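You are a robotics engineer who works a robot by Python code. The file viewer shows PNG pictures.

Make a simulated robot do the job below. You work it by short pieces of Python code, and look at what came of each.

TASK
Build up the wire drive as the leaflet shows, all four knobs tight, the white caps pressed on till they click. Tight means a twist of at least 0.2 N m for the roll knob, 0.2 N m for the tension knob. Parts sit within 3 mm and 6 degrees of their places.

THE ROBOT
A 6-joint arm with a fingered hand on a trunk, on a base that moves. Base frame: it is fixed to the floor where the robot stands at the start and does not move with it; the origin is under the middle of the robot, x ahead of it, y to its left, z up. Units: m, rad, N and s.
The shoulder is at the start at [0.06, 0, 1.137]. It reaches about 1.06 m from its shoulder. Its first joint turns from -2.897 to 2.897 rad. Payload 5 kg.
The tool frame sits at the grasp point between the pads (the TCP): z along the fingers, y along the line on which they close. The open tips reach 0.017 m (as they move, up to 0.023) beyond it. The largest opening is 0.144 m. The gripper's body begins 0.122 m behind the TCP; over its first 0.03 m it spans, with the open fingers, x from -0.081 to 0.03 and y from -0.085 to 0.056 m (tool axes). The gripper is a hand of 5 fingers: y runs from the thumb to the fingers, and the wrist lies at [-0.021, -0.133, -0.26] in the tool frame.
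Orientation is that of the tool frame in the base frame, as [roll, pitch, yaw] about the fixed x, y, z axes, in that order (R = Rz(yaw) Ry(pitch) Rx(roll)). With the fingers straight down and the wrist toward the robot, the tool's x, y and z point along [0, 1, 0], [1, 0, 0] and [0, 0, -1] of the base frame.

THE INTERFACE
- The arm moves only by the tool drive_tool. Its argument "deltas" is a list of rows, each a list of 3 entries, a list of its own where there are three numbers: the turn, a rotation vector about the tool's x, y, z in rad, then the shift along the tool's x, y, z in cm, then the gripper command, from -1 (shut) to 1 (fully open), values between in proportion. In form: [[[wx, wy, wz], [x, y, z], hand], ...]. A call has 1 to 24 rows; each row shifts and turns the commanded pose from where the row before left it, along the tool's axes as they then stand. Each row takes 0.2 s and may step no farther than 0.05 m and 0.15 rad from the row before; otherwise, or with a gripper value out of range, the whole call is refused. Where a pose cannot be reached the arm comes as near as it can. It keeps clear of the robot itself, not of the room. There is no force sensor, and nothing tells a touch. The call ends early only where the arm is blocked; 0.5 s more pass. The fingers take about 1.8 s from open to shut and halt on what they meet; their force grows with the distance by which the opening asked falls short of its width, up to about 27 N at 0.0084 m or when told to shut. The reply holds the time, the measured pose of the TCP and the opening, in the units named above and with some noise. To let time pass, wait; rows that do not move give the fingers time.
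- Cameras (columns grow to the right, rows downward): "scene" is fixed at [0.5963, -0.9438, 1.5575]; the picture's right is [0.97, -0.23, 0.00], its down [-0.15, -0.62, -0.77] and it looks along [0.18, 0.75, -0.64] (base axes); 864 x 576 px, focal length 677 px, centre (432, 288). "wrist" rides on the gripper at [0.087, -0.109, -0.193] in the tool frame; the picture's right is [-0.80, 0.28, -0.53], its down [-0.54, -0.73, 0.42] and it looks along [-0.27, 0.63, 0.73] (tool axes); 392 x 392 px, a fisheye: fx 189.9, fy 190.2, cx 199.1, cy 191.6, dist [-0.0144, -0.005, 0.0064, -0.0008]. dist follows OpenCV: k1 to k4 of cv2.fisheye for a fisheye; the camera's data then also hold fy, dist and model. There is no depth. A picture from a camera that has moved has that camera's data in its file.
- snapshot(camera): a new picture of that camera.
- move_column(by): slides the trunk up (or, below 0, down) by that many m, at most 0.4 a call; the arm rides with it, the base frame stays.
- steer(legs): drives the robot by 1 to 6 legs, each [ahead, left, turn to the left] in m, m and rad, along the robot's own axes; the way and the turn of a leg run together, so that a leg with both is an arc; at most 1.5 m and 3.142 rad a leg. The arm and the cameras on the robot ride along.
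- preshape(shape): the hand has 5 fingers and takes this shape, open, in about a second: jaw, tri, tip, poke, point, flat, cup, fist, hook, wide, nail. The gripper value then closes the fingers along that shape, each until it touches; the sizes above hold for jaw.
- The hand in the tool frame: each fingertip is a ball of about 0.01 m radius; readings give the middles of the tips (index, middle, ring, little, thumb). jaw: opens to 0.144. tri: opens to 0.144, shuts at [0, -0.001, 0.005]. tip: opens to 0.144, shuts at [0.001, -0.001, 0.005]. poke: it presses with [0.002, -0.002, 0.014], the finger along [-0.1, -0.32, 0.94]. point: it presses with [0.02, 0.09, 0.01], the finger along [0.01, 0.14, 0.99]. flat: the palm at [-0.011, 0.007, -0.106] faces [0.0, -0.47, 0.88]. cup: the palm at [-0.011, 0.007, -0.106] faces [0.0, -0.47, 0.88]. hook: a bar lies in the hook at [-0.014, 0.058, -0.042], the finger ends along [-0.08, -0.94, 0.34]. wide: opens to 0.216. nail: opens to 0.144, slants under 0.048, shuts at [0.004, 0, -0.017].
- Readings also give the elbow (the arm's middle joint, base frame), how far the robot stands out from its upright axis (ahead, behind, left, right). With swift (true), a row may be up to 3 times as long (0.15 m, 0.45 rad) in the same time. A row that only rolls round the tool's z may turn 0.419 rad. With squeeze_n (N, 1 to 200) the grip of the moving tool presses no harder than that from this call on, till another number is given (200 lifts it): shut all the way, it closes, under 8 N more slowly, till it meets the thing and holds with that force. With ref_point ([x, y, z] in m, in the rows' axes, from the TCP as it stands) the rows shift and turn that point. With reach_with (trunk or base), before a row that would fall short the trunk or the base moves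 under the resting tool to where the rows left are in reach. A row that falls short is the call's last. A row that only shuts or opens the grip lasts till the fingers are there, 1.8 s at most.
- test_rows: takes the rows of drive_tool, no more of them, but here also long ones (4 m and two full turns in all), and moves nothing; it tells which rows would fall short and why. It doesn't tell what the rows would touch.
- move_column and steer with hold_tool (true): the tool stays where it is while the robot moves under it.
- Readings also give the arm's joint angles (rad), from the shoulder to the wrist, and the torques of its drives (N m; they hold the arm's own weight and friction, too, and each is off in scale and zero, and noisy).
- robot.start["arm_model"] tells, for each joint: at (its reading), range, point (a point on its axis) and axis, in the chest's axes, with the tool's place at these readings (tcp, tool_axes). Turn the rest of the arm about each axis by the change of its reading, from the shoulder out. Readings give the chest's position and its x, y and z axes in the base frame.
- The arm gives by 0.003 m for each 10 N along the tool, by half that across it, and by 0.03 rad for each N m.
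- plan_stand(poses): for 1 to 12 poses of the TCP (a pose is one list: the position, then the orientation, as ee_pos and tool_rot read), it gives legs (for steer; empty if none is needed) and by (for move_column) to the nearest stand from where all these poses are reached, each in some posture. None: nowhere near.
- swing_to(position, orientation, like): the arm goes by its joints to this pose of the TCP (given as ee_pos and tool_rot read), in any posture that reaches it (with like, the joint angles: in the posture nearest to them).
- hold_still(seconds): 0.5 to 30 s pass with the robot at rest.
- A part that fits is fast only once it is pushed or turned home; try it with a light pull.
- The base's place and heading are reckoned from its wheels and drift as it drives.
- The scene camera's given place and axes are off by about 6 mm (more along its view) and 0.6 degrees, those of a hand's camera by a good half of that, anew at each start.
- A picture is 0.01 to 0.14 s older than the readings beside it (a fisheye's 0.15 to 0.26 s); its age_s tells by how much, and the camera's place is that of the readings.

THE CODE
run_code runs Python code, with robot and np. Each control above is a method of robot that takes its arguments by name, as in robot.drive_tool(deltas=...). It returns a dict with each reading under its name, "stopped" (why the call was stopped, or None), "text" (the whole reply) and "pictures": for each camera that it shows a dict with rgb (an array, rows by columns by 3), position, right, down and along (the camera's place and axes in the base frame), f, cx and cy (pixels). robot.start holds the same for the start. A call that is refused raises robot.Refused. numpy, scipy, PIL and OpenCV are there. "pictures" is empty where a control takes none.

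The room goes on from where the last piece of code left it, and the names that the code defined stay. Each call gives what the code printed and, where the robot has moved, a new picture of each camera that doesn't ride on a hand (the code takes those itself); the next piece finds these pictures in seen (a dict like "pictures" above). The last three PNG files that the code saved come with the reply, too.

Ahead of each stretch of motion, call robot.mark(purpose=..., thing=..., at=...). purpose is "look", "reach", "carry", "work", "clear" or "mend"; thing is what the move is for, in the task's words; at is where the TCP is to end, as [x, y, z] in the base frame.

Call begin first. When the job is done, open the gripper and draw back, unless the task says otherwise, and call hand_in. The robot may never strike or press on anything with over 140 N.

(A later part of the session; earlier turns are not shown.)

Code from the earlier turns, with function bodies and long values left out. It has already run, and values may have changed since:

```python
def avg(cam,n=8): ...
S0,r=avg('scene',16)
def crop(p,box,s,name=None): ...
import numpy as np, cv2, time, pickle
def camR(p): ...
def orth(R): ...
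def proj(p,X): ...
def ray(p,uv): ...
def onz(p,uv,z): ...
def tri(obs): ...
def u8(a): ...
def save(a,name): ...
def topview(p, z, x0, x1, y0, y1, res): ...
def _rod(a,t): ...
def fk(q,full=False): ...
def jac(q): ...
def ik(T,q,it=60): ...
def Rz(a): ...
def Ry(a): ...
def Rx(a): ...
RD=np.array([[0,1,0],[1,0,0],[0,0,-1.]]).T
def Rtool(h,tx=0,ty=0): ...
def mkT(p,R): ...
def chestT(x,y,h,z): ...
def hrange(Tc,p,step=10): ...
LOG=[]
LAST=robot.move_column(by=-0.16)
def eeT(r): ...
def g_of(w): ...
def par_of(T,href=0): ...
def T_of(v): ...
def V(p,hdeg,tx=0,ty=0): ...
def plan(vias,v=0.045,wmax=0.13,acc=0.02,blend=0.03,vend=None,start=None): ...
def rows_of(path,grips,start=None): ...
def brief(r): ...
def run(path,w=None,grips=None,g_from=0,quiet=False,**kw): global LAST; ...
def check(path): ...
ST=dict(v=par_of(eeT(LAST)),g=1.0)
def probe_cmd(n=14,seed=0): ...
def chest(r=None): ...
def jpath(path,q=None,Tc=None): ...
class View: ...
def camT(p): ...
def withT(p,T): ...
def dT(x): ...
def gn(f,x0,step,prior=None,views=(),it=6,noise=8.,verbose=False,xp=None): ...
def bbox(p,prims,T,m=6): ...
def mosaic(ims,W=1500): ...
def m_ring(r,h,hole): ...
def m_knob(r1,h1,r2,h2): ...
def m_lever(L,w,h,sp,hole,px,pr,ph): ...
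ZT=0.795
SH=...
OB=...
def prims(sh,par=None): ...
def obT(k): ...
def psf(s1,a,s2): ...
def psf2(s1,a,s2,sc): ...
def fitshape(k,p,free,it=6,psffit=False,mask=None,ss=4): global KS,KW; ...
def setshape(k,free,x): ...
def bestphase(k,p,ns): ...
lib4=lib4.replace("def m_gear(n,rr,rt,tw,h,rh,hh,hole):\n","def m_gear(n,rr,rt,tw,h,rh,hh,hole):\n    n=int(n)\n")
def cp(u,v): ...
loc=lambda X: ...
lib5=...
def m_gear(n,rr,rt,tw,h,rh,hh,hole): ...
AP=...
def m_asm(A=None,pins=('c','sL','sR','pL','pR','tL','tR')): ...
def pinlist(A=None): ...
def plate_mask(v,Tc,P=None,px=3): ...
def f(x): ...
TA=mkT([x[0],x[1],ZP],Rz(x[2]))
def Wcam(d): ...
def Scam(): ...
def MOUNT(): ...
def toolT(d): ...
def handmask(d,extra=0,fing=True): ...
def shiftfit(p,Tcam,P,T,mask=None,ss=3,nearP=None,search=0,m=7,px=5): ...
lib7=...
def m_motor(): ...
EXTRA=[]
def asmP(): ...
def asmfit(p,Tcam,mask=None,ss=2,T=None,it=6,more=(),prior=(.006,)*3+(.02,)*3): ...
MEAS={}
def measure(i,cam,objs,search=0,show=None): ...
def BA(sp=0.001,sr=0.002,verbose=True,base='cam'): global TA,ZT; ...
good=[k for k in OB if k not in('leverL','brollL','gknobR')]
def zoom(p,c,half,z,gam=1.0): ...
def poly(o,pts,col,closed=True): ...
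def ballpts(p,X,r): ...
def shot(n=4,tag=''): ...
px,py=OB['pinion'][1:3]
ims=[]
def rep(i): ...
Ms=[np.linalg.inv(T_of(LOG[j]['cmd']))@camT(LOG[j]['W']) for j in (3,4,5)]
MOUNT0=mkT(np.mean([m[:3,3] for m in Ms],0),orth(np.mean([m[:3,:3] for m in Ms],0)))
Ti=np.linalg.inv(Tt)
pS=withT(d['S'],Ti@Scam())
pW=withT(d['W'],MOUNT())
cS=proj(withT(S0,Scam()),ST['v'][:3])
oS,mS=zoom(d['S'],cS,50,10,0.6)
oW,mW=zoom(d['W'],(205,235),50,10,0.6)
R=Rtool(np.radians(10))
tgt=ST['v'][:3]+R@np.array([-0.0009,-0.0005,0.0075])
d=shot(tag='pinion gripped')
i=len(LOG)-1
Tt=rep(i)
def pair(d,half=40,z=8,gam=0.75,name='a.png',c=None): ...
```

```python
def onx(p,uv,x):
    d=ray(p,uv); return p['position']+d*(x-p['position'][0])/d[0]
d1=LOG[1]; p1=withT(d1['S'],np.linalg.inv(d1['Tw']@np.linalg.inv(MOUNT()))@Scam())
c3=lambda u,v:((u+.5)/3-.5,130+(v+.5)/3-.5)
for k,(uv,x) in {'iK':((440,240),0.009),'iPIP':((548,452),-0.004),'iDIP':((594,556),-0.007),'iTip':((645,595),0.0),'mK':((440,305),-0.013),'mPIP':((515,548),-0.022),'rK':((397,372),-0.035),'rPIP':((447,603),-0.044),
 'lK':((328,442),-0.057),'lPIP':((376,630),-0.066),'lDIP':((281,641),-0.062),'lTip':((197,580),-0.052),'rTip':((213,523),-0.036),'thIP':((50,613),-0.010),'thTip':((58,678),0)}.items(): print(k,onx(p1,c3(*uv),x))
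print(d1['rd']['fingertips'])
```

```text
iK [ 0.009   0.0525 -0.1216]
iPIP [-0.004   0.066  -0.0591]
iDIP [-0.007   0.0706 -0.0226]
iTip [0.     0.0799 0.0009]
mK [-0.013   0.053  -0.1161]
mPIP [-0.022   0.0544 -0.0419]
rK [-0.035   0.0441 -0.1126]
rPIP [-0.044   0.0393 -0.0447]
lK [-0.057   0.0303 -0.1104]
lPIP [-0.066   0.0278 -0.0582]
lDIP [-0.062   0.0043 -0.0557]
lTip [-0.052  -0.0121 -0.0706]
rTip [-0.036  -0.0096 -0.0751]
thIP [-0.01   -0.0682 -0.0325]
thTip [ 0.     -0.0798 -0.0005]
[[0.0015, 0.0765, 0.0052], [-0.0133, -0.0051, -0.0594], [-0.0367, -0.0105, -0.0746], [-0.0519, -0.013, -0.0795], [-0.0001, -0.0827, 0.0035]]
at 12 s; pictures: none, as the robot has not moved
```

```python
lib8=r'''
def fingers(ft):
    ft=np.array(ft); I=ft[0]+[0.0003,0.0005,-0.0008]; T=ft[4]+[0,0.0008,0.0003]
    a=np.radians(np.interp(T[1],[-0.083,-0.033,-0.020,-0.010],[-15,34,40,44])); b=np.radians(np.interp(I[1],[0.008,0.016,0.032,0.077],[36,33,24,-20]))
    u=lambda a:np.array([0,np.sin(a),-np.cos(a)])
    IP=T+0.030*u(-a); MC=IP+0.03*u(-a*0.5)+[0.001,0,0]; DI=I+0.022*u(b)+[.001,0,0]; PI=DI+0.028*u(b)+[0.002,0,0]
    return [('k','F_t0',T,T+0.012*u(-a),0.0093),('k','F_t1',T+0.014*u(-a),IP,0.0105),('k','F_t2',IP,MC,0.013),('k','F_t3',MC,np.array([0.003,-0.04,-0.10]),0.017),
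            ('k','F_i0',I,DI,0.008),('k','F_i1',DI,PI,0.0095),('k','F_i2',PI,np.array([0.012,0.055,-0.10]),0.0105),
            ('k','F_c',(-0.014,0.050,-0.043),(-0.014,0.020,-0.044),0.0105),('k','F_c',(-0.014,0.020,-0.044),ft[1],0.0095),
            ('k','F_c',(-0.037,0.040,-0.047),(-0.037,0.012,-0.053),0.0105),('k','F_c',(-0.037,0.012,-0.053),ft[2],0.0095),
            ('k','F_c',(-0.058,0.028,-0.060),(-0.056,0.004,-0.063),0.0105),('k','F_c',(-0.056,0.004,-0.063),ft[3],0.0095),
            ('k','F_c',(-0.058,0.028,-0.060),(-0.057,0.03,-0.11),0.011),('k','F_c',(-0.037,0.040,-0.047),(-0.035,0.044,-0.11),0.011),('k','F_c',(-0.014,0.050,-0.043),(-0.013,0.053,-0.11),0.011)]
def fingermask(v,objs,thr=0.3):
    v.basis(objs); c=sum(v.C[i] for n,i in v.names.items() if n.startswith('F_'))
    c=cv2.GaussianBlur(c,(0,0),1.0 if v.fish else 0.8); return (c<thr).astype(np.float32)
def outline(o,m,p,objs,box,col=(255,255,0),sel=None):
    v=View(p,box,ss=6); fid=v.cast(objs)[0]
    e=np.zeros(fid.shape,bool); e[1:]|=fid[1:]!=fid[:-1]; e[:,1:]|=fid[:,1:]!=fid[:,:-1]
    ys,xs=np.nonzero(e); uv=np.stack([v.box[0]-.5+(xs+.0)/6,v.box[1]-.5+(ys+.0)/6],1); q=np.round(m(uv)).astype(int)
    k=(q[:,0]>=0)&(q[:,1]>=0)&(q[:,0]<o.shape[1])&(q[:,1]<o.shape[0]); o[q[k,1],q[k,0]]=col
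RP=RD.T   # part upright in the tool frame, part x along tool y
def heldfit(d,P,T0,Tt=None,cams='WS',prior=(.004,.004,.003,.1,.1,.2),world=(),it=8,Tp=None,px=4):
    # T0: part in tool frame ; world: [(prims,T in base)]
    Tt=d['Tw']@np.linalg.inv(MOUNT()) if Tt is None else Tt
    F=fingers(d['rd']['fingertips']); VS=[]
    for cam in cams:
        C=np.linalg.inv(MOUNT()) if cam=='W' else np.linalg.inv(Scam())@Tt
        v=View(d[cam],bbox(withT(d[cam],np.linalg.inv(C)),P,T0,9),ss=4,mask=handmask(d,fing=False) if cam=='W' else None)
        oth=[(F,C)]+[(Q,C@np.linalg.inv(Tt)@T) for Q,T in world]; VS.append((v,C,oth,v.wt.copy()))
    x=np.zeros(6)
    for rep_ in range(2):
        for v,C,oth,w0 in VS:
            v.wt=w0*fingermask(v,[(P,C@T0@dT(x))]+oth); v.near([(P,C@T0@dT(x))],px)
        f=lambda x: np.concatenate([v.resid([(P,C@T0@dT(x))]+oth) for v,C,oth,_ in VS])
        x,Cv,e=gn(f,x,[3e-4]*3+[.02]*3,prior,[a[0] for a in VS],it=it//2,xp=np.zeros(6))
    return T0@dT(x),np.sqrt(np.diag(Cv)),e,[a[0] for a in VS]
def desc(T,Tt=None):
    s='tool xyz %s tilt(axis in tool x,y) %s yaw %.1f'%(np.round(T[:3,3]*1000,2),np.round(np.degrees(T[:2,2]),1),np.degrees(np.arctan2(T[0,0],T[1,0])))
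    if Tt is not None: B=Tt@T; s+=' | base %s tilt %s yaw %.1f'%(np.round(B[:3,3],4),np.round(np.degrees(B[:2,2]),1),np.degrees(np.arctan2(B[1,0],B[0,0])))
    return s
'''
open('lib8.py','w').write(lib8); exec(lib8)
d=LOG[-1]; Tt=d['Tw']@np.linalg.inv(MOUNT()); T0=np.linalg.inv(Tt)@obT('pinion'); print(desc(T0))
best=[]
for ph in (0,0.17,0.35):
    Th,sd,e,vs=heldfit(d,prims('pinion'),T0@mkT([0,0,0],Rz(ph))); print(desc(Th,Tt),sd,e); best.append((e,Th,vs))
e,Th,vs=min(best,key=lambda b:b[0])
a,b,ma,mb=pair(d,name=None); F=fingers(d['rd']['fingertips'])
for o,m,cam,C in ((a,ma,'W',np.linalg.inv(MOUNT())),(b,mb,'S',np.linalg.inv(Scam())@Tt)):
    c=proj(withT(d[cam],np.linalg.inv(C)),[0,0,0.01]); outline(o,m,d[cam],[(F,C)],(*(c-42),*(c+42)))
save(mosaic([a,b]+[v.show(5) for v in vs],1400),'a.png')
```

```text
tool xyz [-0.3   1.12 15.53] tilt(axis in tool x,y) [0.  0.1] yaw 4.5
tool xyz [-0.55  1.17 16.87] tilt(axis in tool x,y) [ 3.2 -3.4] yaw 7.2 | base [ 0.817  -0.4509  0.8032] tilt [-3.9  2.5] yaw 17.1 [0.0001 0.0001 0.0001 0.0033 0.0039 0.0062] 5.200182914733887
tool xyz [-0.26  0.13 16.88] tilt(axis in tool x,y) [ 2.2 -0.7] yaw 12.9 | base [ 0.8159 -0.4508  0.8032] tilt [-1.1  2. ] yaw 22.8 [0.0001 0.0001 0.     0.0031 0.0032 0.005 ] 4.995997905731201
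tool xyz [-0.21  1.68 16.77] tilt(axis in tool x,y) [ 2.3 -4.7] yaw 25.2 | base [ 0.8174 -0.4505  0.8033] tilt [-5.1  1.4] yaw 35.1 [0.0001 0.0001 0.0001 0.0031 0.0034 0.0052] 5.283367156982422
at 12 s; pictures: a.png
```

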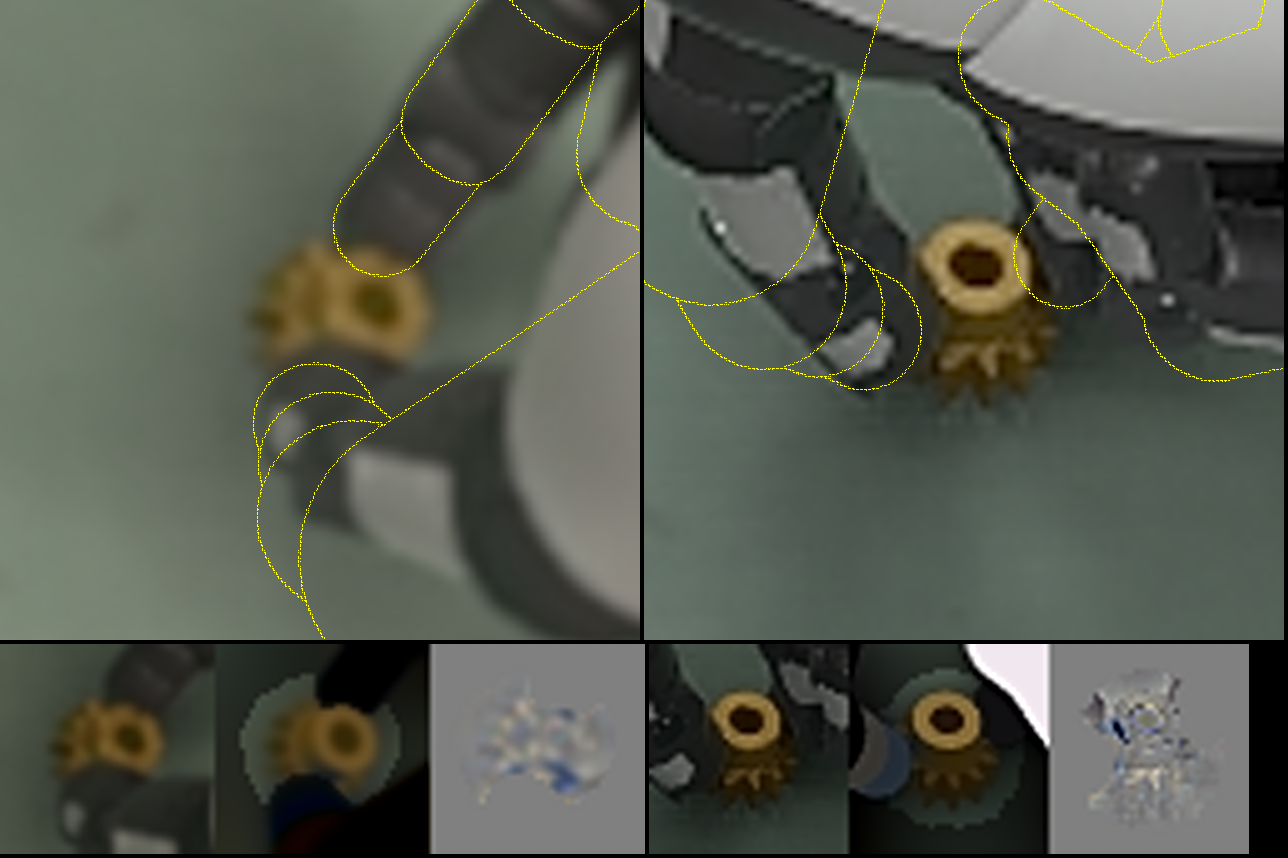

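```python
lib8=lib8.replace("T=ft[4]+[0,0.0008,0.0003]","T=ft[4]+[0,np.interp(ft[4][1],[-0.08,-0.033,-0.021],[0.001,0.002,0.0032]),-0.0003]").replace("[-15,34,40,44]","[-15,32,33,38]").replace("u(-a*0.5)","u(-a*0.3)")
exec(lib8); open('lib8.py','w').write(lib8)
def pinW(k,dz=0):
    x,y,h,_=pinlist()[k]; return (TA@np.array([x,y,h+dz,1]))[:3]
pc=pinW('c'); print(pc)
robot.mark(purpose='carry',thing='pinion',at=[pc[0],pc[1],TA[2,3]+0.016])
p0=ST['v'][:3]
path=plan([V([p0[0],p0[1],0.90],10),V([0.76,-0.24,0.965],10),V([pc[0],pc[1]-0.01,0.96],10),V([pc[0],pc[1],0.935],10)],blend=0.05,v=0.04,acc=0.012)
print(len(path)); run(path)
d=shot(tag='pinion over pin'); print(LAST['joint torques'])
save(np.hstack([zoom(d['W'],(190,215),110,4,0.9)[0][:800],zoom(d['S'],(400,270),80,5,0.9)[0]]),'a.png')
```

```text
[ 0.7223 -0.0921  0.8832]
15
t=16.6 pos=[ 0.7212 -0.0906  0.934 ] h=10.0 tilt=(0.09,0.06) err_mm=[-1.1  1.5 -1. ] err_h=0.04 w=0.0169 idx=[0.001  0.0148 0.005 ] th=[ 0.0009 -0.0185  0.0028] stop=None
[-1.8, -13.05, -0.16, -14.59, -0.64, -1.84, 0.24]
at 17 s; pictures: scene, a.png
```

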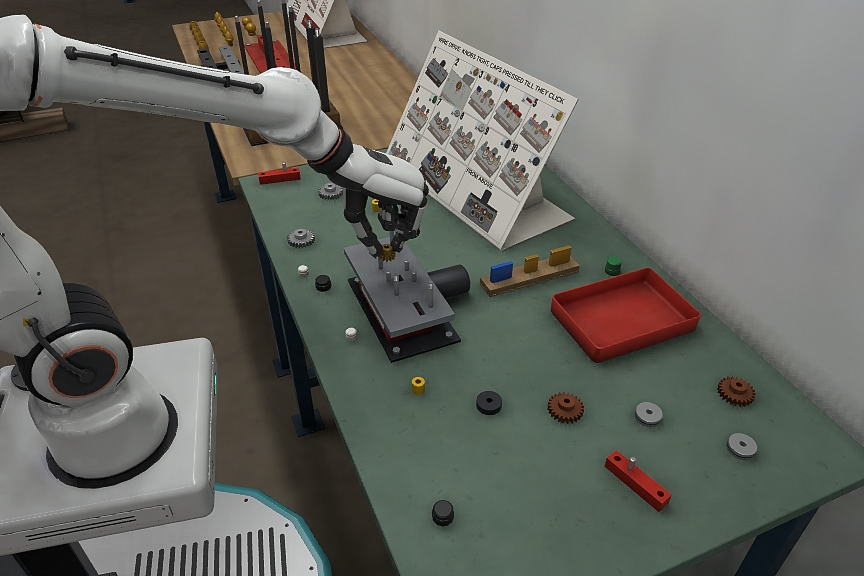

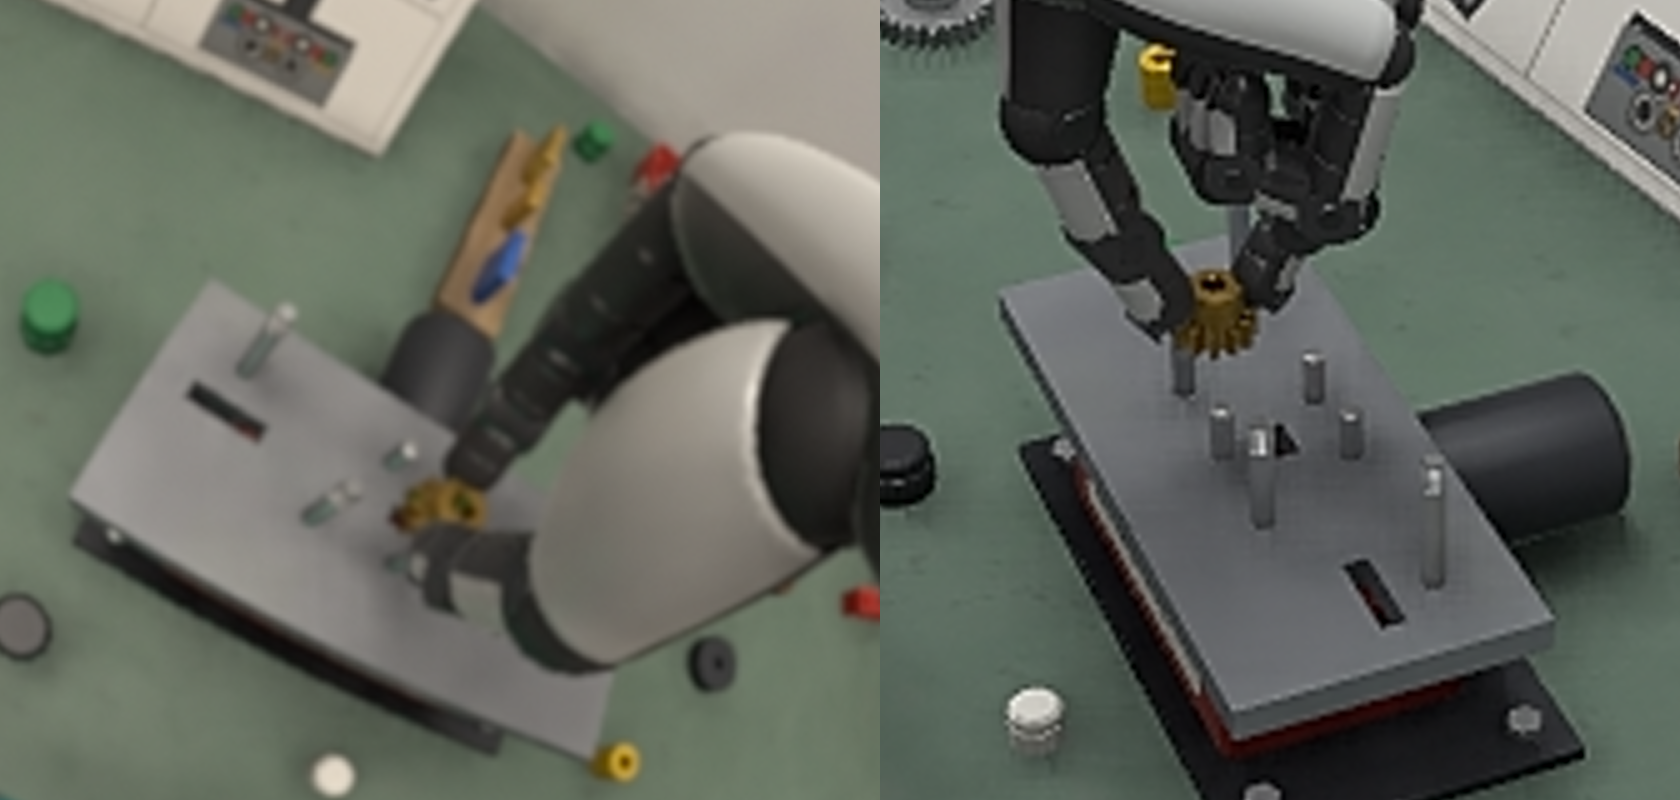

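```python
lib4=lib4.replace("        out,lam=s.basis(objs); n=s.w*s.h; w=(s.wt*s.rw).ravel(); Y=s.img.reshape(-1,3)@YCC.T; fit=np.zeros_like(Y)",
"""        out,lam=s.basis(objs); n=s.w*s.h; w=(s.wt*s.rw).ravel(); s.loc=np.zeros_like(s.img); K0=(KW if s.fish else KS)[0]
        for nm,c in s.corr.items():
            if nm in s.names: s.loc+=cv2.filter2D(s.C[s.names[nm]],-1,K0,borderType=cv2.BORDER_REPLICATE)[...,None]*c
        Y=(s.img-s.loc).reshape(-1,3)@YCC.T; fit=np.zeros_like(Y)""")
lib4=lib4.replace("s.fit=(fit@YCCI.T).reshape(s.h,s.w,3); s.res","s.fit=(fit@YCCI.T).reshape(s.h,s.w,3)+s.loc; s.res")
lib4=lib4.replace("        s.rw=np.ones_like(s.wt)\n","        s.rw=np.ones_like(s.wt); s.corr={}; s.local=False; s.w0=s.wt.copy()\n")
lib4=lib4.replace("    def reweight(s,c=14): s.rw=(1/(1+(s.res**2).mean(-1)/c**2)).astype(np.float32)",
"""    def reweight(s,c=14):
        if s.local:
            tot=np.zeros_like(s.img)
            for nm,i in s.names.items():
                if nm=='bg' or nm.split('.')[0] in('plate','foot','house','motor','rack') and '.h' not in nm:
                    P=cv2.GaussianBlur(s.C[i],(0,0),1.1 if s.fish else 0.8); pw=np.clip((P-0.85)/0.15,0,1)*(s.wt>0)
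                    if pw.sum()<8: continue
                    old=s.corr.get(nm,np.zeros_like(s.img)); sg=2.5 if nm=='plate.t' else 2.0
                    cc=cv2.GaussianBlur((s.res+old)*pw[...,None],(0,0),sg)/(cv2.GaussianBlur(pw,(0,0),sg)[...,None]+0.01)
                    s.corr[nm]=cc.astype(np.float32); tot+=(cc-old)*P[...,None]
            s.res=s.res-tot
        s.rw=(1/(1+(s.res**2).mean(-1)/c**2)).astype(np.float32)""")
lib4=lib4.replace("        if k>=1:\n","        if k>=1 or any(v.local for v in views):\n")
exec(lib4); exec(lib5); open('lib4.py','w').write(lib4)
lib7=lib7.replace("    v.near([(nearP,Tc)],4)\n","    v.near([(nearP,Tc)],5); v.local=True\n    if more and any(q[1].startswith('F_') for Q,_ in more for q in Q): v.wt*=fingermask(v,[(P,Tc)]+more,0.1)\n").replace("EXTRA=[] ","#").replace("MEAS={} ","#")
exec(lib7); open('lib7.py','w').write(lib7)
OB['gknobL']=['gknob',0.71,0.07,0]
d=LOG[7]; d['Tw']=T_of(d['cmd'])@MOUNT(); pw=withT(d['W'],d['Tw'])
X=onz(pw,(80+(50+.5)/4-.5,105+(303+.5)/4-.5),ZT+0.023); OB['gknobL'][1:3]=X[:2].tolist(); print(X)
Tt=T_of(d['cmd']); Th=mkT([0,0,0.0205],RP)
mask=handmask(d); cv2.circle(mask,(190,232),16,0,-1)
t=time.time()
r=asmfit(d['W'],d['Tw'],mask,ss=2,it=8); print(r['x']*1000,np.sqrt(np.diag(r['C']))*1000,r['e'],time.time()-t)
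save(r['v'].show(3),'a.png')
```

```text
[0.729  0.0744 0.8275]
[ -0.1923  -7.5404   3.5757 -12.8064 -47.2972  -3.2668] [0.0422 0.0435 0.0765 0.9175 1.103  0.3824] 2.4045886993408203 11.898741245269775
at 17 s; pictures: a.png
```

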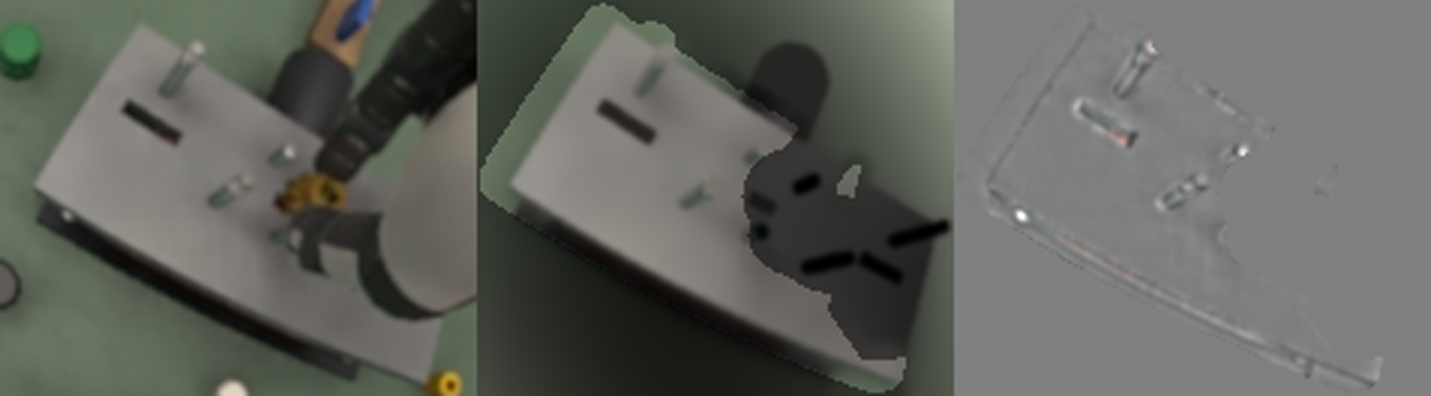

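```python
MEAS.pop((0,'S','asm'),None); ims=[]
d=LOG[7]
good=[k for k in good if k!='pinion']
for k in [k for k in MEAS if k[2]=='pinion' and k[0]>5]: MEAS.pop(k)
measure(7,'W',good,search=2,show=ims)
_BA=BA
lib7=lib7.replace("pr=[x[0:3]/.003","pr=[(x[16:20]-x0[16:20])/.02,x[0:3]/.003").replace("def BA(sp=0.001,sr=0.002,verbose=True,base='cam')","def BA(sp=0.0007,sr=0.0015,verbose=True,base='cmd')"); exec(lib7)
D=BA(verbose=2); print({k[2]:np.round(e,1).tolist() for k,e in D.items() if k[0]==7}); print(Scam()[:3,3])
Sc=withT(S0,Scam()); pw=withT(d['W'],d['Tw'])
w4=lambda u,v:(80+(u+.5)/4-.5,105+(v+.5)/4-.5); s9=lambda u,v:(335+(u+.5)/9-.5,215+(v+.5)/9-.5)
for k,(a_,b_) in {'FL':((70,497),(78,305)),'BL':((213,279),(594,173)),'FR':((592,757),(503,1057)),'studtop':((285,313),(506,80)),'pivL':((407,451),(642,416))}.items(): print(k,*tri([(pw,w4(*a_)),(Sc,s9(*b_))]))
save(mosaic(ims),'a.png')
```

```text
cost 47.5 n 115 w [ 3.5453 -0.9886  2.7037 -0.8256  3.4856  1.1567] sd [2.6044 2.4483 2.5875 1.4238 1.3268 1.4298] 
s [-2.3117  0.5594  2.2401  3.257   2.36   -3.1183] odo [-6.3563  1.5246 -0.1442] 
ZT 0.804834377243913 0.0027573229644037387 asm [ 0.7349 -0.0899  0.8652] 10.142167352067755 [20. 20. 20. 20.]
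1 tip open [ 0.  -0.1  0.1  1.   1.2 -0.2]
2 after steer [-0.6 -0.6  0.6  1.4 -1.5 -0.8]
3 after column [-0.3  0.   0.  -0.8 -0.2 -1. ]
4 over pinion [ 0.7 -0.1  0.2 -0.1  0.3  0. ]
5 around pinion [ 0.4  1.1 -0.2  0.1  0.5  1.1]
6 pinion gripped [-0.1  0.1 -1.  -1.1  0.5  1.5]
7 pinion over pin [-0.3 -0.3  0.2 -0.5 -0.8 -0.5]
{'yelR': [0.2, 0.1], 'yelL': [-0.0, -0.1], 'bknobR': [-0.0, -0.0], 'bknobL': [0.0, 0.3], 'capR': [-0.3, -0.2], 'capL': [0.1, -0.1], 'gearA': [-0.0, 0.1]}
[ 0.5944 -0.9419  1.5556]
FL [0.6645 0.0042 0.8721] [array([-0.  ,  0.01]), array([ 0.01, -0.  ])]
BL [0.7677 0.0222 0.8739] [array([ 0.13, -0.26]), array([-0.19,  0.18])]
FR [ 0.7049 -0.2205  0.8734] [array([-0.06,  0.13]), array([ 0.15, -0.07])]
studtop [ 0.7457 -0.0119  0.9216] [array([ 0.08, -0.15]), array([-0.09,  0.09])]
pivL [ 0.757  -0.078   0.8902] [array([ 0.16, -0.31]), array([-0.25,  0.2 ])]
at 17 s; pictures: a.png
```

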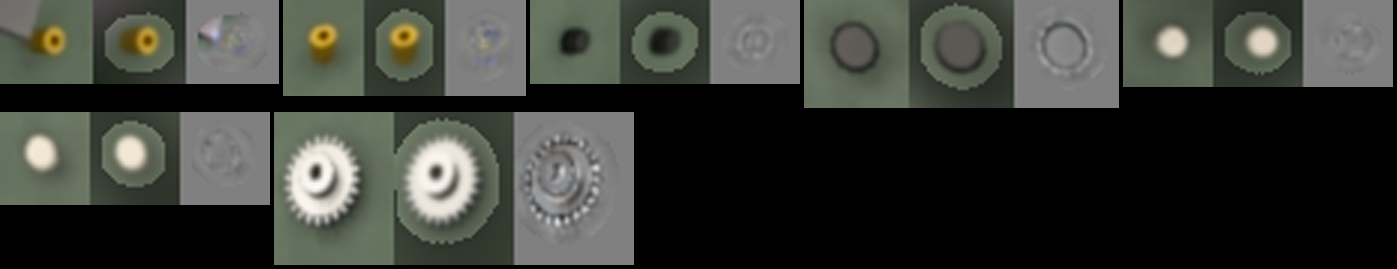

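```python
sc=(Scam()[2,3]-0.8735)/(1.5575-0.866)
for k in AP: AP[k]*=sc
AP['zf']=65
sc2=(Scam()[2,3]-ZT)/(1.5575-0.795); print(sc,sc2)
for k,(fn,par) in SH.items():
    for j in range(1 if fn.__name__=='m_gear' else 0,len(par)): par[j]=float(par[j]*sc2)
c=(np.array([0.7677,0.0222])+np.array([0.7049,-0.2205]))/2
TA=mkT([c[0],c[1],0.8735],Rz(np.radians(10.15)))
def jointasm(views,keys,it=5,camprior=(.0005,)*3+(.001,)*3):
    # views: list of (p,Tcam,mask,free_cam,more)
    global TA
    VS=[]
    for p,Tc,mask,fc,more in views:
        P=asmP(); nearP=[q for q in P if q[1] not in('foot','house','motor')]
        v=View(p,bbox(withT(p,Tc),nearP,TA,6),ss=3 if not fc else 2,mask=mask); v.near([(nearP,np.linalg.inv(Tc)@TA)],5); v.local=True; VS.append(v)
    n=len(keys); nf=sum(1 for w in views if w[3]); cache={}
    def f(x):
        A=dict(AP); A.update(zip(keys,x[4:4+n])); P=m_asm(A)+m_motor()+EXTRA; T=mkT(x[:3],Rz(x[3])); out=[]; j=4+n
        for v,(p,Tc,mask,fc,more) in zip(VS,views):
            if fc: Tc=Tc@dT(x[j:j+6]); j+=6
            out.append(v.resid([(P,np.linalg.inv(Tc)@T)]+list(more)))
        return np.concatenate(out)
    x0=np.r_[TA[:3,3],np.arctan2(TA[1,0],TA[0,0]),[AP[k] for k in keys],np.zeros(6*nf)]
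    x,C,e=gn(f,x0,np.r_[[4e-4]*3,.004,[.4]*n,([4e-4]*3+[.002]*3)*nf],np.r_[[.01]*3,.1,[2]*n,list(np.array(camprior)/3)*nf],VS,it=it)
    AP.update(zip(keys,x[4:4+n].tolist())); TA=mkT(x[:3],Rz(x[3]))
    print(x[:3],np.degrees(x[3]),dict(zip(keys,np.round(x[4:4+n],2).tolist())),x[4+n:]*1000,e)
    return VS
t=time.time()
mask7=handmask(LOG[7]); cv2.circle(mask7,(190,232),15,0,-1); LOG[7]['amask']=mask7
vw=[(S0,Scam(),None,False,()),(LOG[7]['W'],LOG[7]['Tw'],mask7,True,())]
VS=jointasm(vw,['W','L'],it=4); print(time.time()-t)
VS=jointasm(vw,['W','L','xs','ys','hs','hc','xp','yp','hp','yt','ht','xg','yg','gw','gl','th'],it=4); print(time.time()-t)
save(mosaic([v.show(3) for v in VS]),'a.png')
```

```text
0.9864649845323162 0.9846638158166344
[ 0.7357 -0.0989  0.8736] 10.05263530002528 {'W': 104.47, 'L': 228.44} [0.0057 0.2916 0.7251 0.2166 1.1148 0.1203] 3.121540069580078
26.86719799041748
[ 0.7357 -0.0988  0.8737] 9.986245346312726 {'W': 104.7, 'L': 228.87, 'xs': -12.57, 'ys': 36.55, 'hs': 38.85, 'hc': 17.12, 'xp': 25.16, 'yp': 15.89, 'hp': 16.83, 'yt': 83.47, 'ht': 46.62, 'xg': 6.49, 'yg': 81.63, 'gw': 8.24, 'gl': 31.85, 'th': 11.75} [-0.1973  0.3782  0.7333  0.608   0.4237  1.0038] 2.9794740676879883
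84.41962552070618
at 17 s; pictures: a.png
```

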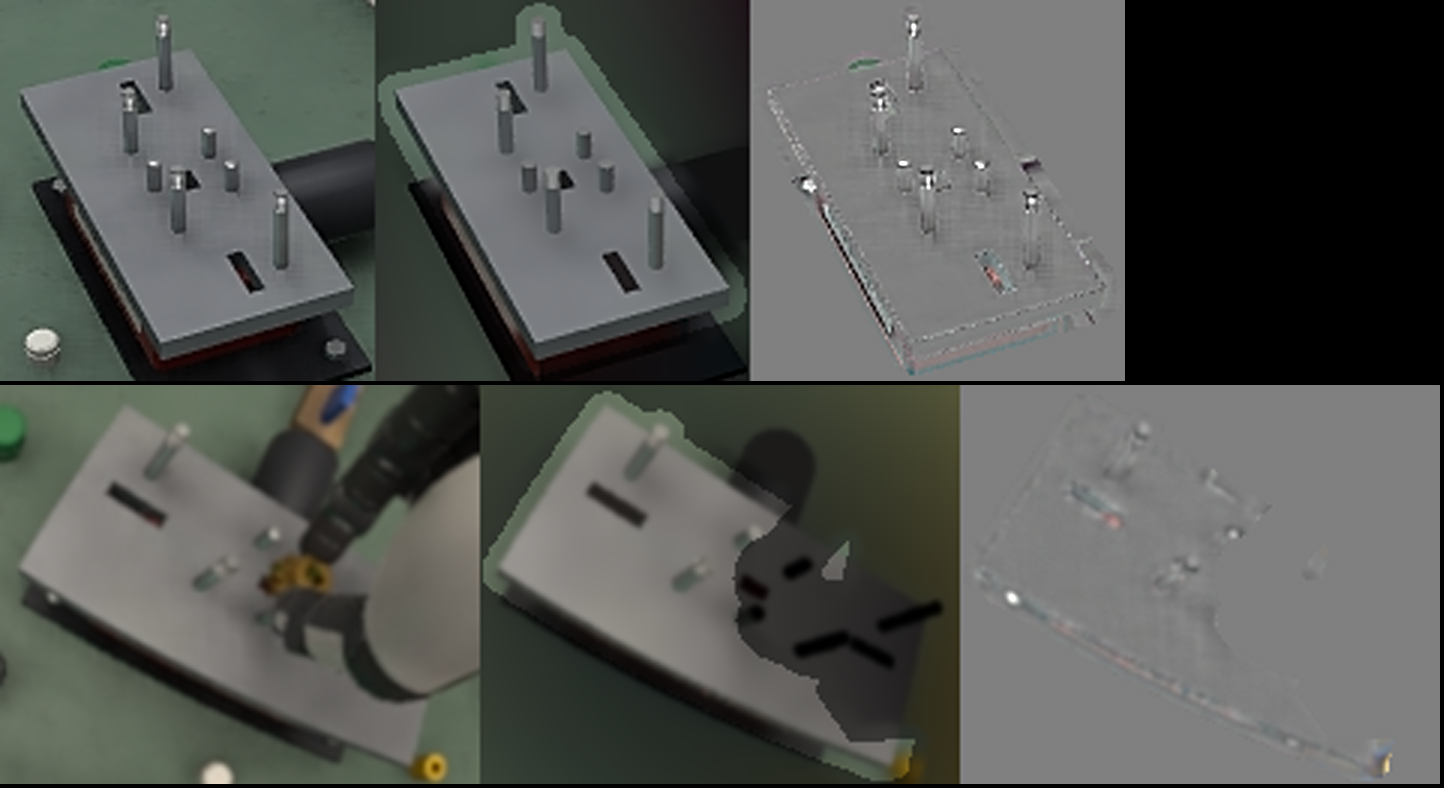

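```python
AP['hs']=39.5; AP['ht']=47.2; AP['hc']=17.4; AP['hp']=17.2
def measure_asm(i,cam='W',mask=None,more=(),it=5):
    d=LOG[i]; Tc=Scam() if cam=='S' else d.get('Tw',T_of(d['cmd'])@MOUNT())
    r=asmfit(d[cam],Tc,mask,ss=2 if cam=='W' else 3,more=more,it=it,prior=(.003,)*3+(.004,)*3); v=r.pop('v'); MEAS[(i,cam,'asm')]=r; return v,r
v,r=measure_asm(0,'S'); print(r['x']*1000)
v,r=measure_asm(7,'W',mask7); print(r['x']*1000)
D=BA(verbose=1); print({k:np.round(e,1).tolist() for k,e in D.items() if k[2]=='asm'})
d=LOG[7]; Tt=rep(7)
best=[]
for ph in (0,0.17,0.35):
    Th,sd,e,vs=heldfit(d,prims('pinion'),mkT([0.0005,-0.0005,0.0195],RP@Rz(ph)),world=[(asmP(),TA)]); print(desc(Th,Tt),e); best.append((e,Th,vs))
e,Th,vs=min(best,key=lambda b:b[0]); print('pin top',pinW('c'))
a,b,ma,mb=pair(d,name=None,half=30,z=10)
save(mosaic([a,b]+[v.show(5) for v in vs],1400),'a.png')
```

```text
[ 0.0243  0.0844 -0.0443  0.6248 -1.8078 -0.173 ]
[-0.432   0.1855  1.0927  2.7976  1.6783  2.5976]
cost 53.3 n 127 w [ 3.2442 -0.3324  2.6682 -0.8426  4.2559  0.7734] sd [2.5355 2.3758 2.4706 1.2685 1.1664 1.3862] 
s [-2.2552 -0.711   1.6148  1.6134  1.8606 -3.0362] odo [-6.228   1.8624 -0.2165] 
ZT 0.8046788981953612 0.0026719137191146426 asm [ 0.7349 -0.0994  0.8737] 10.052861602589775 [2.2947 2.5379 2.6752 1.7786]
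{(0, 'S', 'asm'): [-0.1, 0.1, 0.1, 0.7, 0.8, 1.0], (7, 'W', 'asm'): [0.1, -0.1, -0.1, -1.5, -1.5, -1.4]}
vs cmd (mm,mrad): vis [-0.2 -0.5 -0.9  0.5 -0.3 -1.3] ee [-1.1  1.5 -1.   0.7  1.6  1. ] cam [-1.1  1.1  0.   0.4  0.1 -0.9]
tool xyz [-0.57 -0.89 18.33] tilt(axis in tool x,y) [-1.3  7. ] yaw -2.2 | base [ 0.7213 -0.0933  0.9158] tilt [ 7.1 -0. ] yaw 7.8 5.694682598114014
tool xyz [-0.55  0.72 18.34] tilt(axis in tool x,y) [-1.4  1.5] yaw 9.5 | base [ 0.7229 -0.093   0.9158] tilt [ 1.7 -1.1] yaw 19.5 5.156955242156982
tool xyz [-0.39  0.16 18.32] tilt(axis in tool x,y) [-1.6  3.6] yaw 13.3 | base [ 0.7223 -0.093   0.9158] tilt [ 3.8 -0.9] yaw 23.3 5.237118721008301
pin top [ 0.7225 -0.1016  0.8911]
at 17 s; pictures: a.png
```

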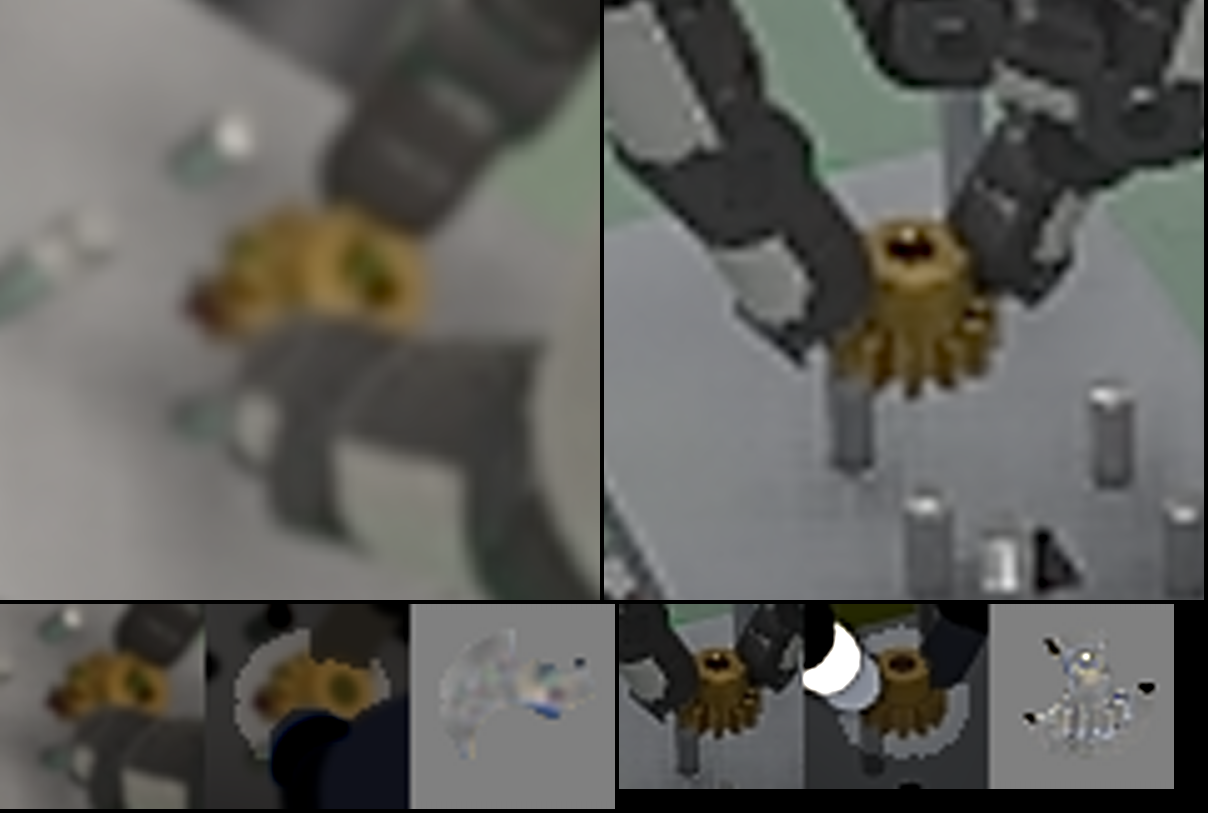

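```python
B=Tt@Th; dl=pinW('c',0.0025)-B[:3,3]; print(dl)
p0=ST['v'][:3]
run(plan([V(p0+[dl[0],dl[1],dl[2]*0.6],10),V(p0+dl,10)],v=0.012,acc=0.005,blend=0.01))
def locate(d,P=None,Th=None,objs=None,asm=True,world=None,prior=(.003,.003,.002,.06,.06,.1),cams='WS',show=None,ba=True):
    i=[j for j,x in enumerate(LOG) if x is d][0]; d['Tw']=T_of(d['cmd'])@MOUNT(); C=np.linalg.inv(MOUNT())
    if asm:
        more=[(fingers(d['rd']['fingertips']),C)]+([([(q[0],'F_'+q[1])+tuple(q[2:]) for q in P],C@Th)] if P is not None else [])
        v,r=measure_asm(i,'W',handmask(d,fing=False),more=more,it=4)
        if show is not None: show.append(v.show(2))
    measure(i,'W',good if objs is None else objs,search=1)
    D=BA(verbose=0); Tt=rep(i)
    print('res',{k[2]:np.round(e,1).tolist() for k,e in D.items() if k[0]==i and (k[2]=='asm' or np.abs(e).max()>0.35)})
    if P is None: return Tt,None
    Th,sd,e,vs=heldfit(d,P,Th,world=[(asmP(),TA)] if world is None else world,prior=prior,cams=cams); print(desc(Th,Tt),'e %.1f'%e)
    if show is not None: show+=[v.show(4) for v in vs]
    return Tt,Th
t=time.time()
d=shot(tag='pinion at pin'); ims=[]
Tt,Th=locate(d,prims('pinion'),Th,show=ims); print('to pin',((Tt@Th)[:3,3]-pinW('c'))*1000,time.time()-t)
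a,b,ma,mb=pair(d,name=None,half=30,z=10)
save(mosaic([a,b]+ims,1400),'a.png')
```

```text
[-0.0003 -0.0085 -0.0222]
t=17.9 pos=[ 0.7222 -0.1005  0.9132] h=10.0 tilt=(0.21,0.06) err_mm=[0.3 0.1 0.4] err_h=0.04 w=0.0169 idx=[0.001  0.0148 0.005 ] th=[ 0.0009 -0.0185  0.0028] stop=None
vs cmd (mm,mrad): vis [-0.2 -1.5  0.   0.7  0.5  0.3] ee [0.3 0.1 0.4 0.7 3.6 1. ] cam [-2.2  1.2  0.3  1.6  0.6 -1.1]
res {'asm': [0.0, 0.0, -0.0, 2.1, 0.7, 0.2], 'bknobL': [0.1, 0.5]}
tool xyz [-0.59  0.94 18.18] tilt(axis in tool x,y) [-1.2  1.5] yaw 11.0 | base [ 0.7227 -0.1025  0.8947] tilt [ 1.7 -0.9] yaw 21.1 e 5.1
to pin [ 0.124  -1.1155  3.5224] 27.201932668685913
at 18 s; pictures: scene, a.png
```

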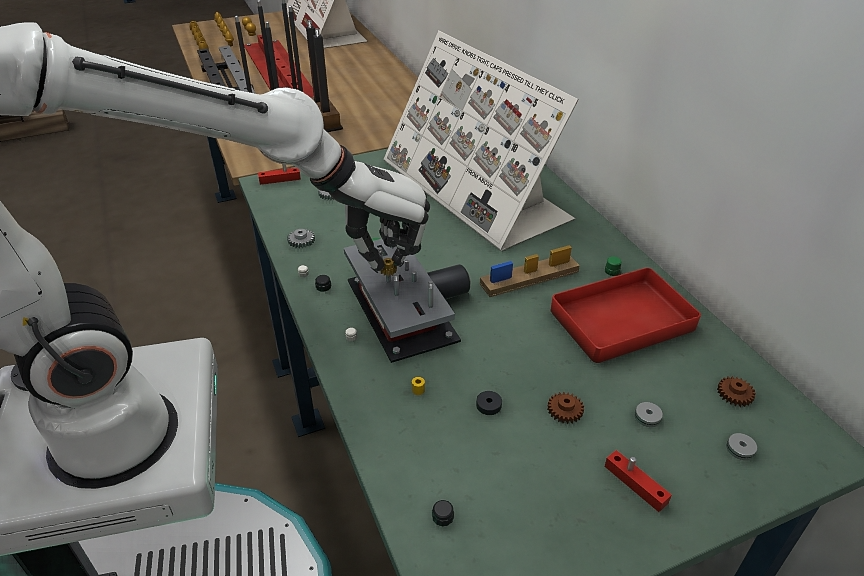

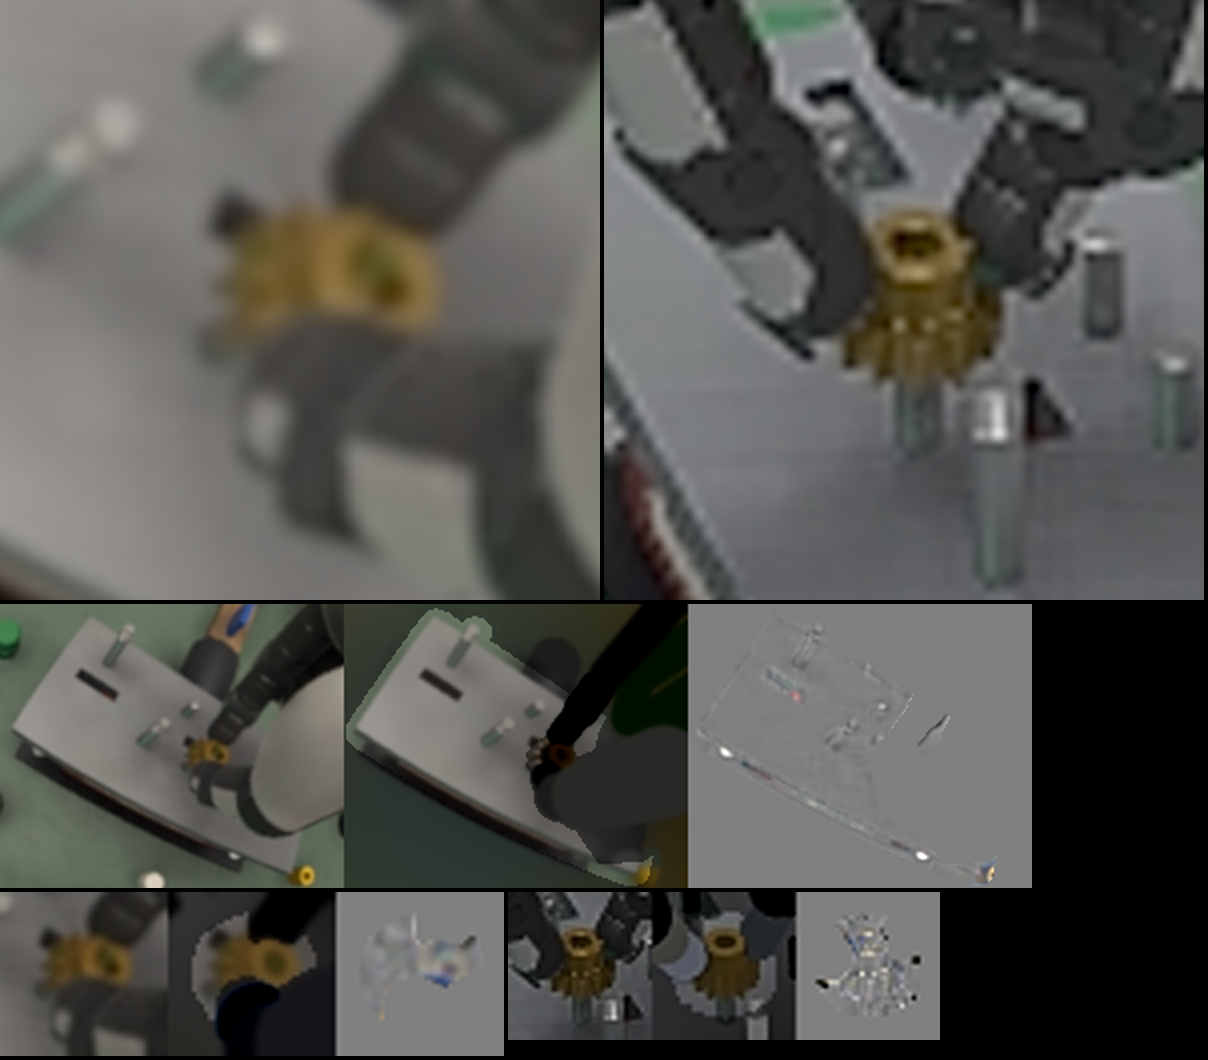

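```python
robot.mark(purpose='carry',thing='pinion',at=[0.7219,-0.0996,0.892])
p0=ST['v'][:3]; print(LAST['joint torques'])
run(plan([V(p0+[-0.0001,0.001,-0.002],10),V(p0+[0,0.001,-0.009],10)],v=0.003,acc=0.003,blend=0.001)); print(LAST['joint torques'])
d=shot(tag='pinion started'); ims=[]
Tt,Th=locate(d,prims('pinion'),Th); print('to pin',((Tt@Th)[:3,3]-pinW('c'))*1000)
pair(d,half=30,z=8);
```

```text
[-2.07, -13.2, -0.17, -14.24, -0.74, -1.85, 0.3]
t=19.0 pos=[ 0.7218 -0.0993  0.9026] h=9.9 tilt=(0.09,0.06) err_mm=[-0.1  0.3 -1.2] err_h=-0.08 w=0.0169 idx=[0.001  0.0148 0.005 ] th=[ 0.0011 -0.0186  0.0028] stop=None
[-2.52, -12.76, -0.24, -14.19, -0.71, -1.82, 0.3]
vs cmd (mm,mrad): vis [ 0.1 -1.3 -0.2  0.6  0.1 -0.2] ee [-0.1  0.3 -1.2 -1.3  1.6  1. ] cam [-0.4  0.6 -0.3  0.2  3.4  1.8]
res {'asm': [0.1, -0.1, -0.1, 1.9, 0.1, 0.7]}
tool xyz [-1.14  0.56 17.88] tilt(axis in tool x,y) [0.9 2. ] yaw 11.0 | base [ 0.7227 -0.102   0.8857] tilt [1.8 1.2] yaw 21.1 e 5.1
to pin [ 0.2936 -0.7098 -5.5093]
at 19 s; pictures: scene, a.png
```

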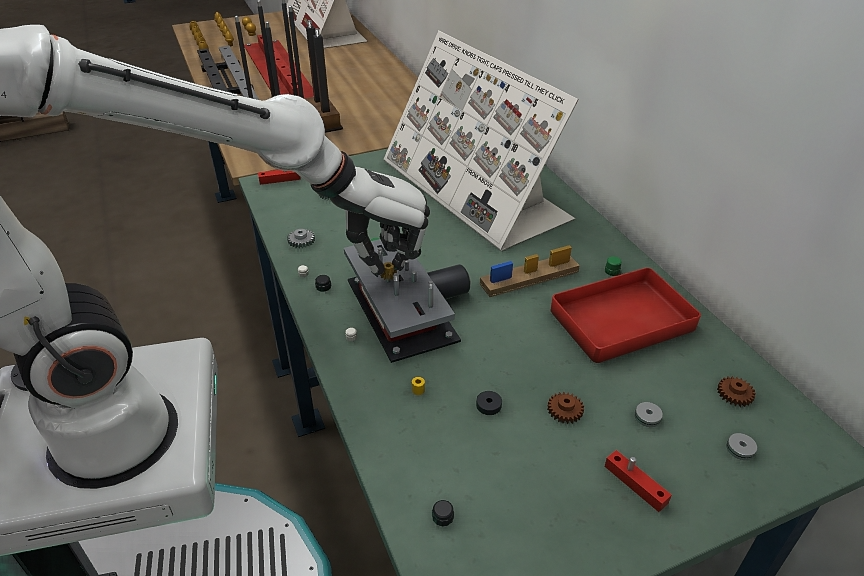

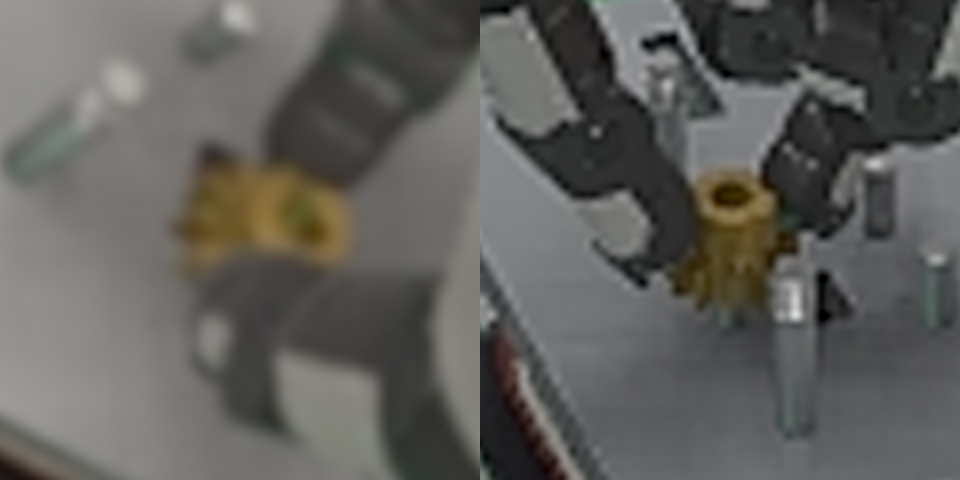

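```python
p0=ST['v'][:3]; dz=(Tt@Th)[2,3]-TA[2,3]
run(plan([V(p0+[0,-0.0003,-dz-0.0005],10)],v=0.005,acc=0.004)); print(LAST['joint torques'])
d=shot(tag='pinion seated')
robot.mark(purpose='clear',thing='pinion',at=[p0[0],p0[1],0.95])
run([ST['v'].copy()],w=0.036)
d=shot(tag='pinion released')
Tt,Th2=locate(d,prims('pinion'),Th); print('to plate',(np.linalg.inv(TA)@Tt@Th2)[:3,3]*1000)
a,b,_,_=pair(d,half=30,z=8,name=None)
save(mosaic([a,b,crop(S0,(475,238,585,300),10),zoom(LOG[5]['W'],(100,85),38,9,0.8)[0]],1800),'a.png')
```

```text
t=20.1 pos=[ 0.7222 -0.1001  0.8919] h=10.0 tilt=(0.09,0.06) err_mm=[ 0.3 -0.2  0.4] err_h=0.04 w=0.0168 idx=[0.001  0.0148 0.005 ] th=[ 0.0011 -0.0186  0.0028] stop=None
[-1.38, -12.11, -0.2, -12.46, -0.7, -1.43, 0.13]
t=21.6 pos=[ 0.7217 -0.1007  0.8911] h=10.0 tilt=(0.09,0.06) err_mm=[-0.2 -0.8 -0.4] err_h=0.04 w=0.0375 idx=[-0.0006  0.0294  0.0057] th=[-0.0001 -0.0285  0.0047] stop=None
vs cmd (mm,mrad): vis [-0.2 -1.6 -0.6  0.3  1.4  0.5] ee [-0.2 -0.8 -0.4  0.7  1.6  1. ] cam [-0.9 -0.9  1.6  0.9  0.8 -1.8]
res {'asm': [-0.1, -0.0, -0.0, 5.4, 4.6, 0.7]}
tool xyz [-0.33  0.99 17.38] tilt(axis in tool x,y) [ 2.4 -0.6] yaw 7.2 | base [ 0.7228 -0.1017  0.8735] tilt [-1.   2.2] yaw 17.3 e 5.1
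to plate [-12.3815  -0.8788  -0.4065]
at 22 s; pictures: scene, a.png
```

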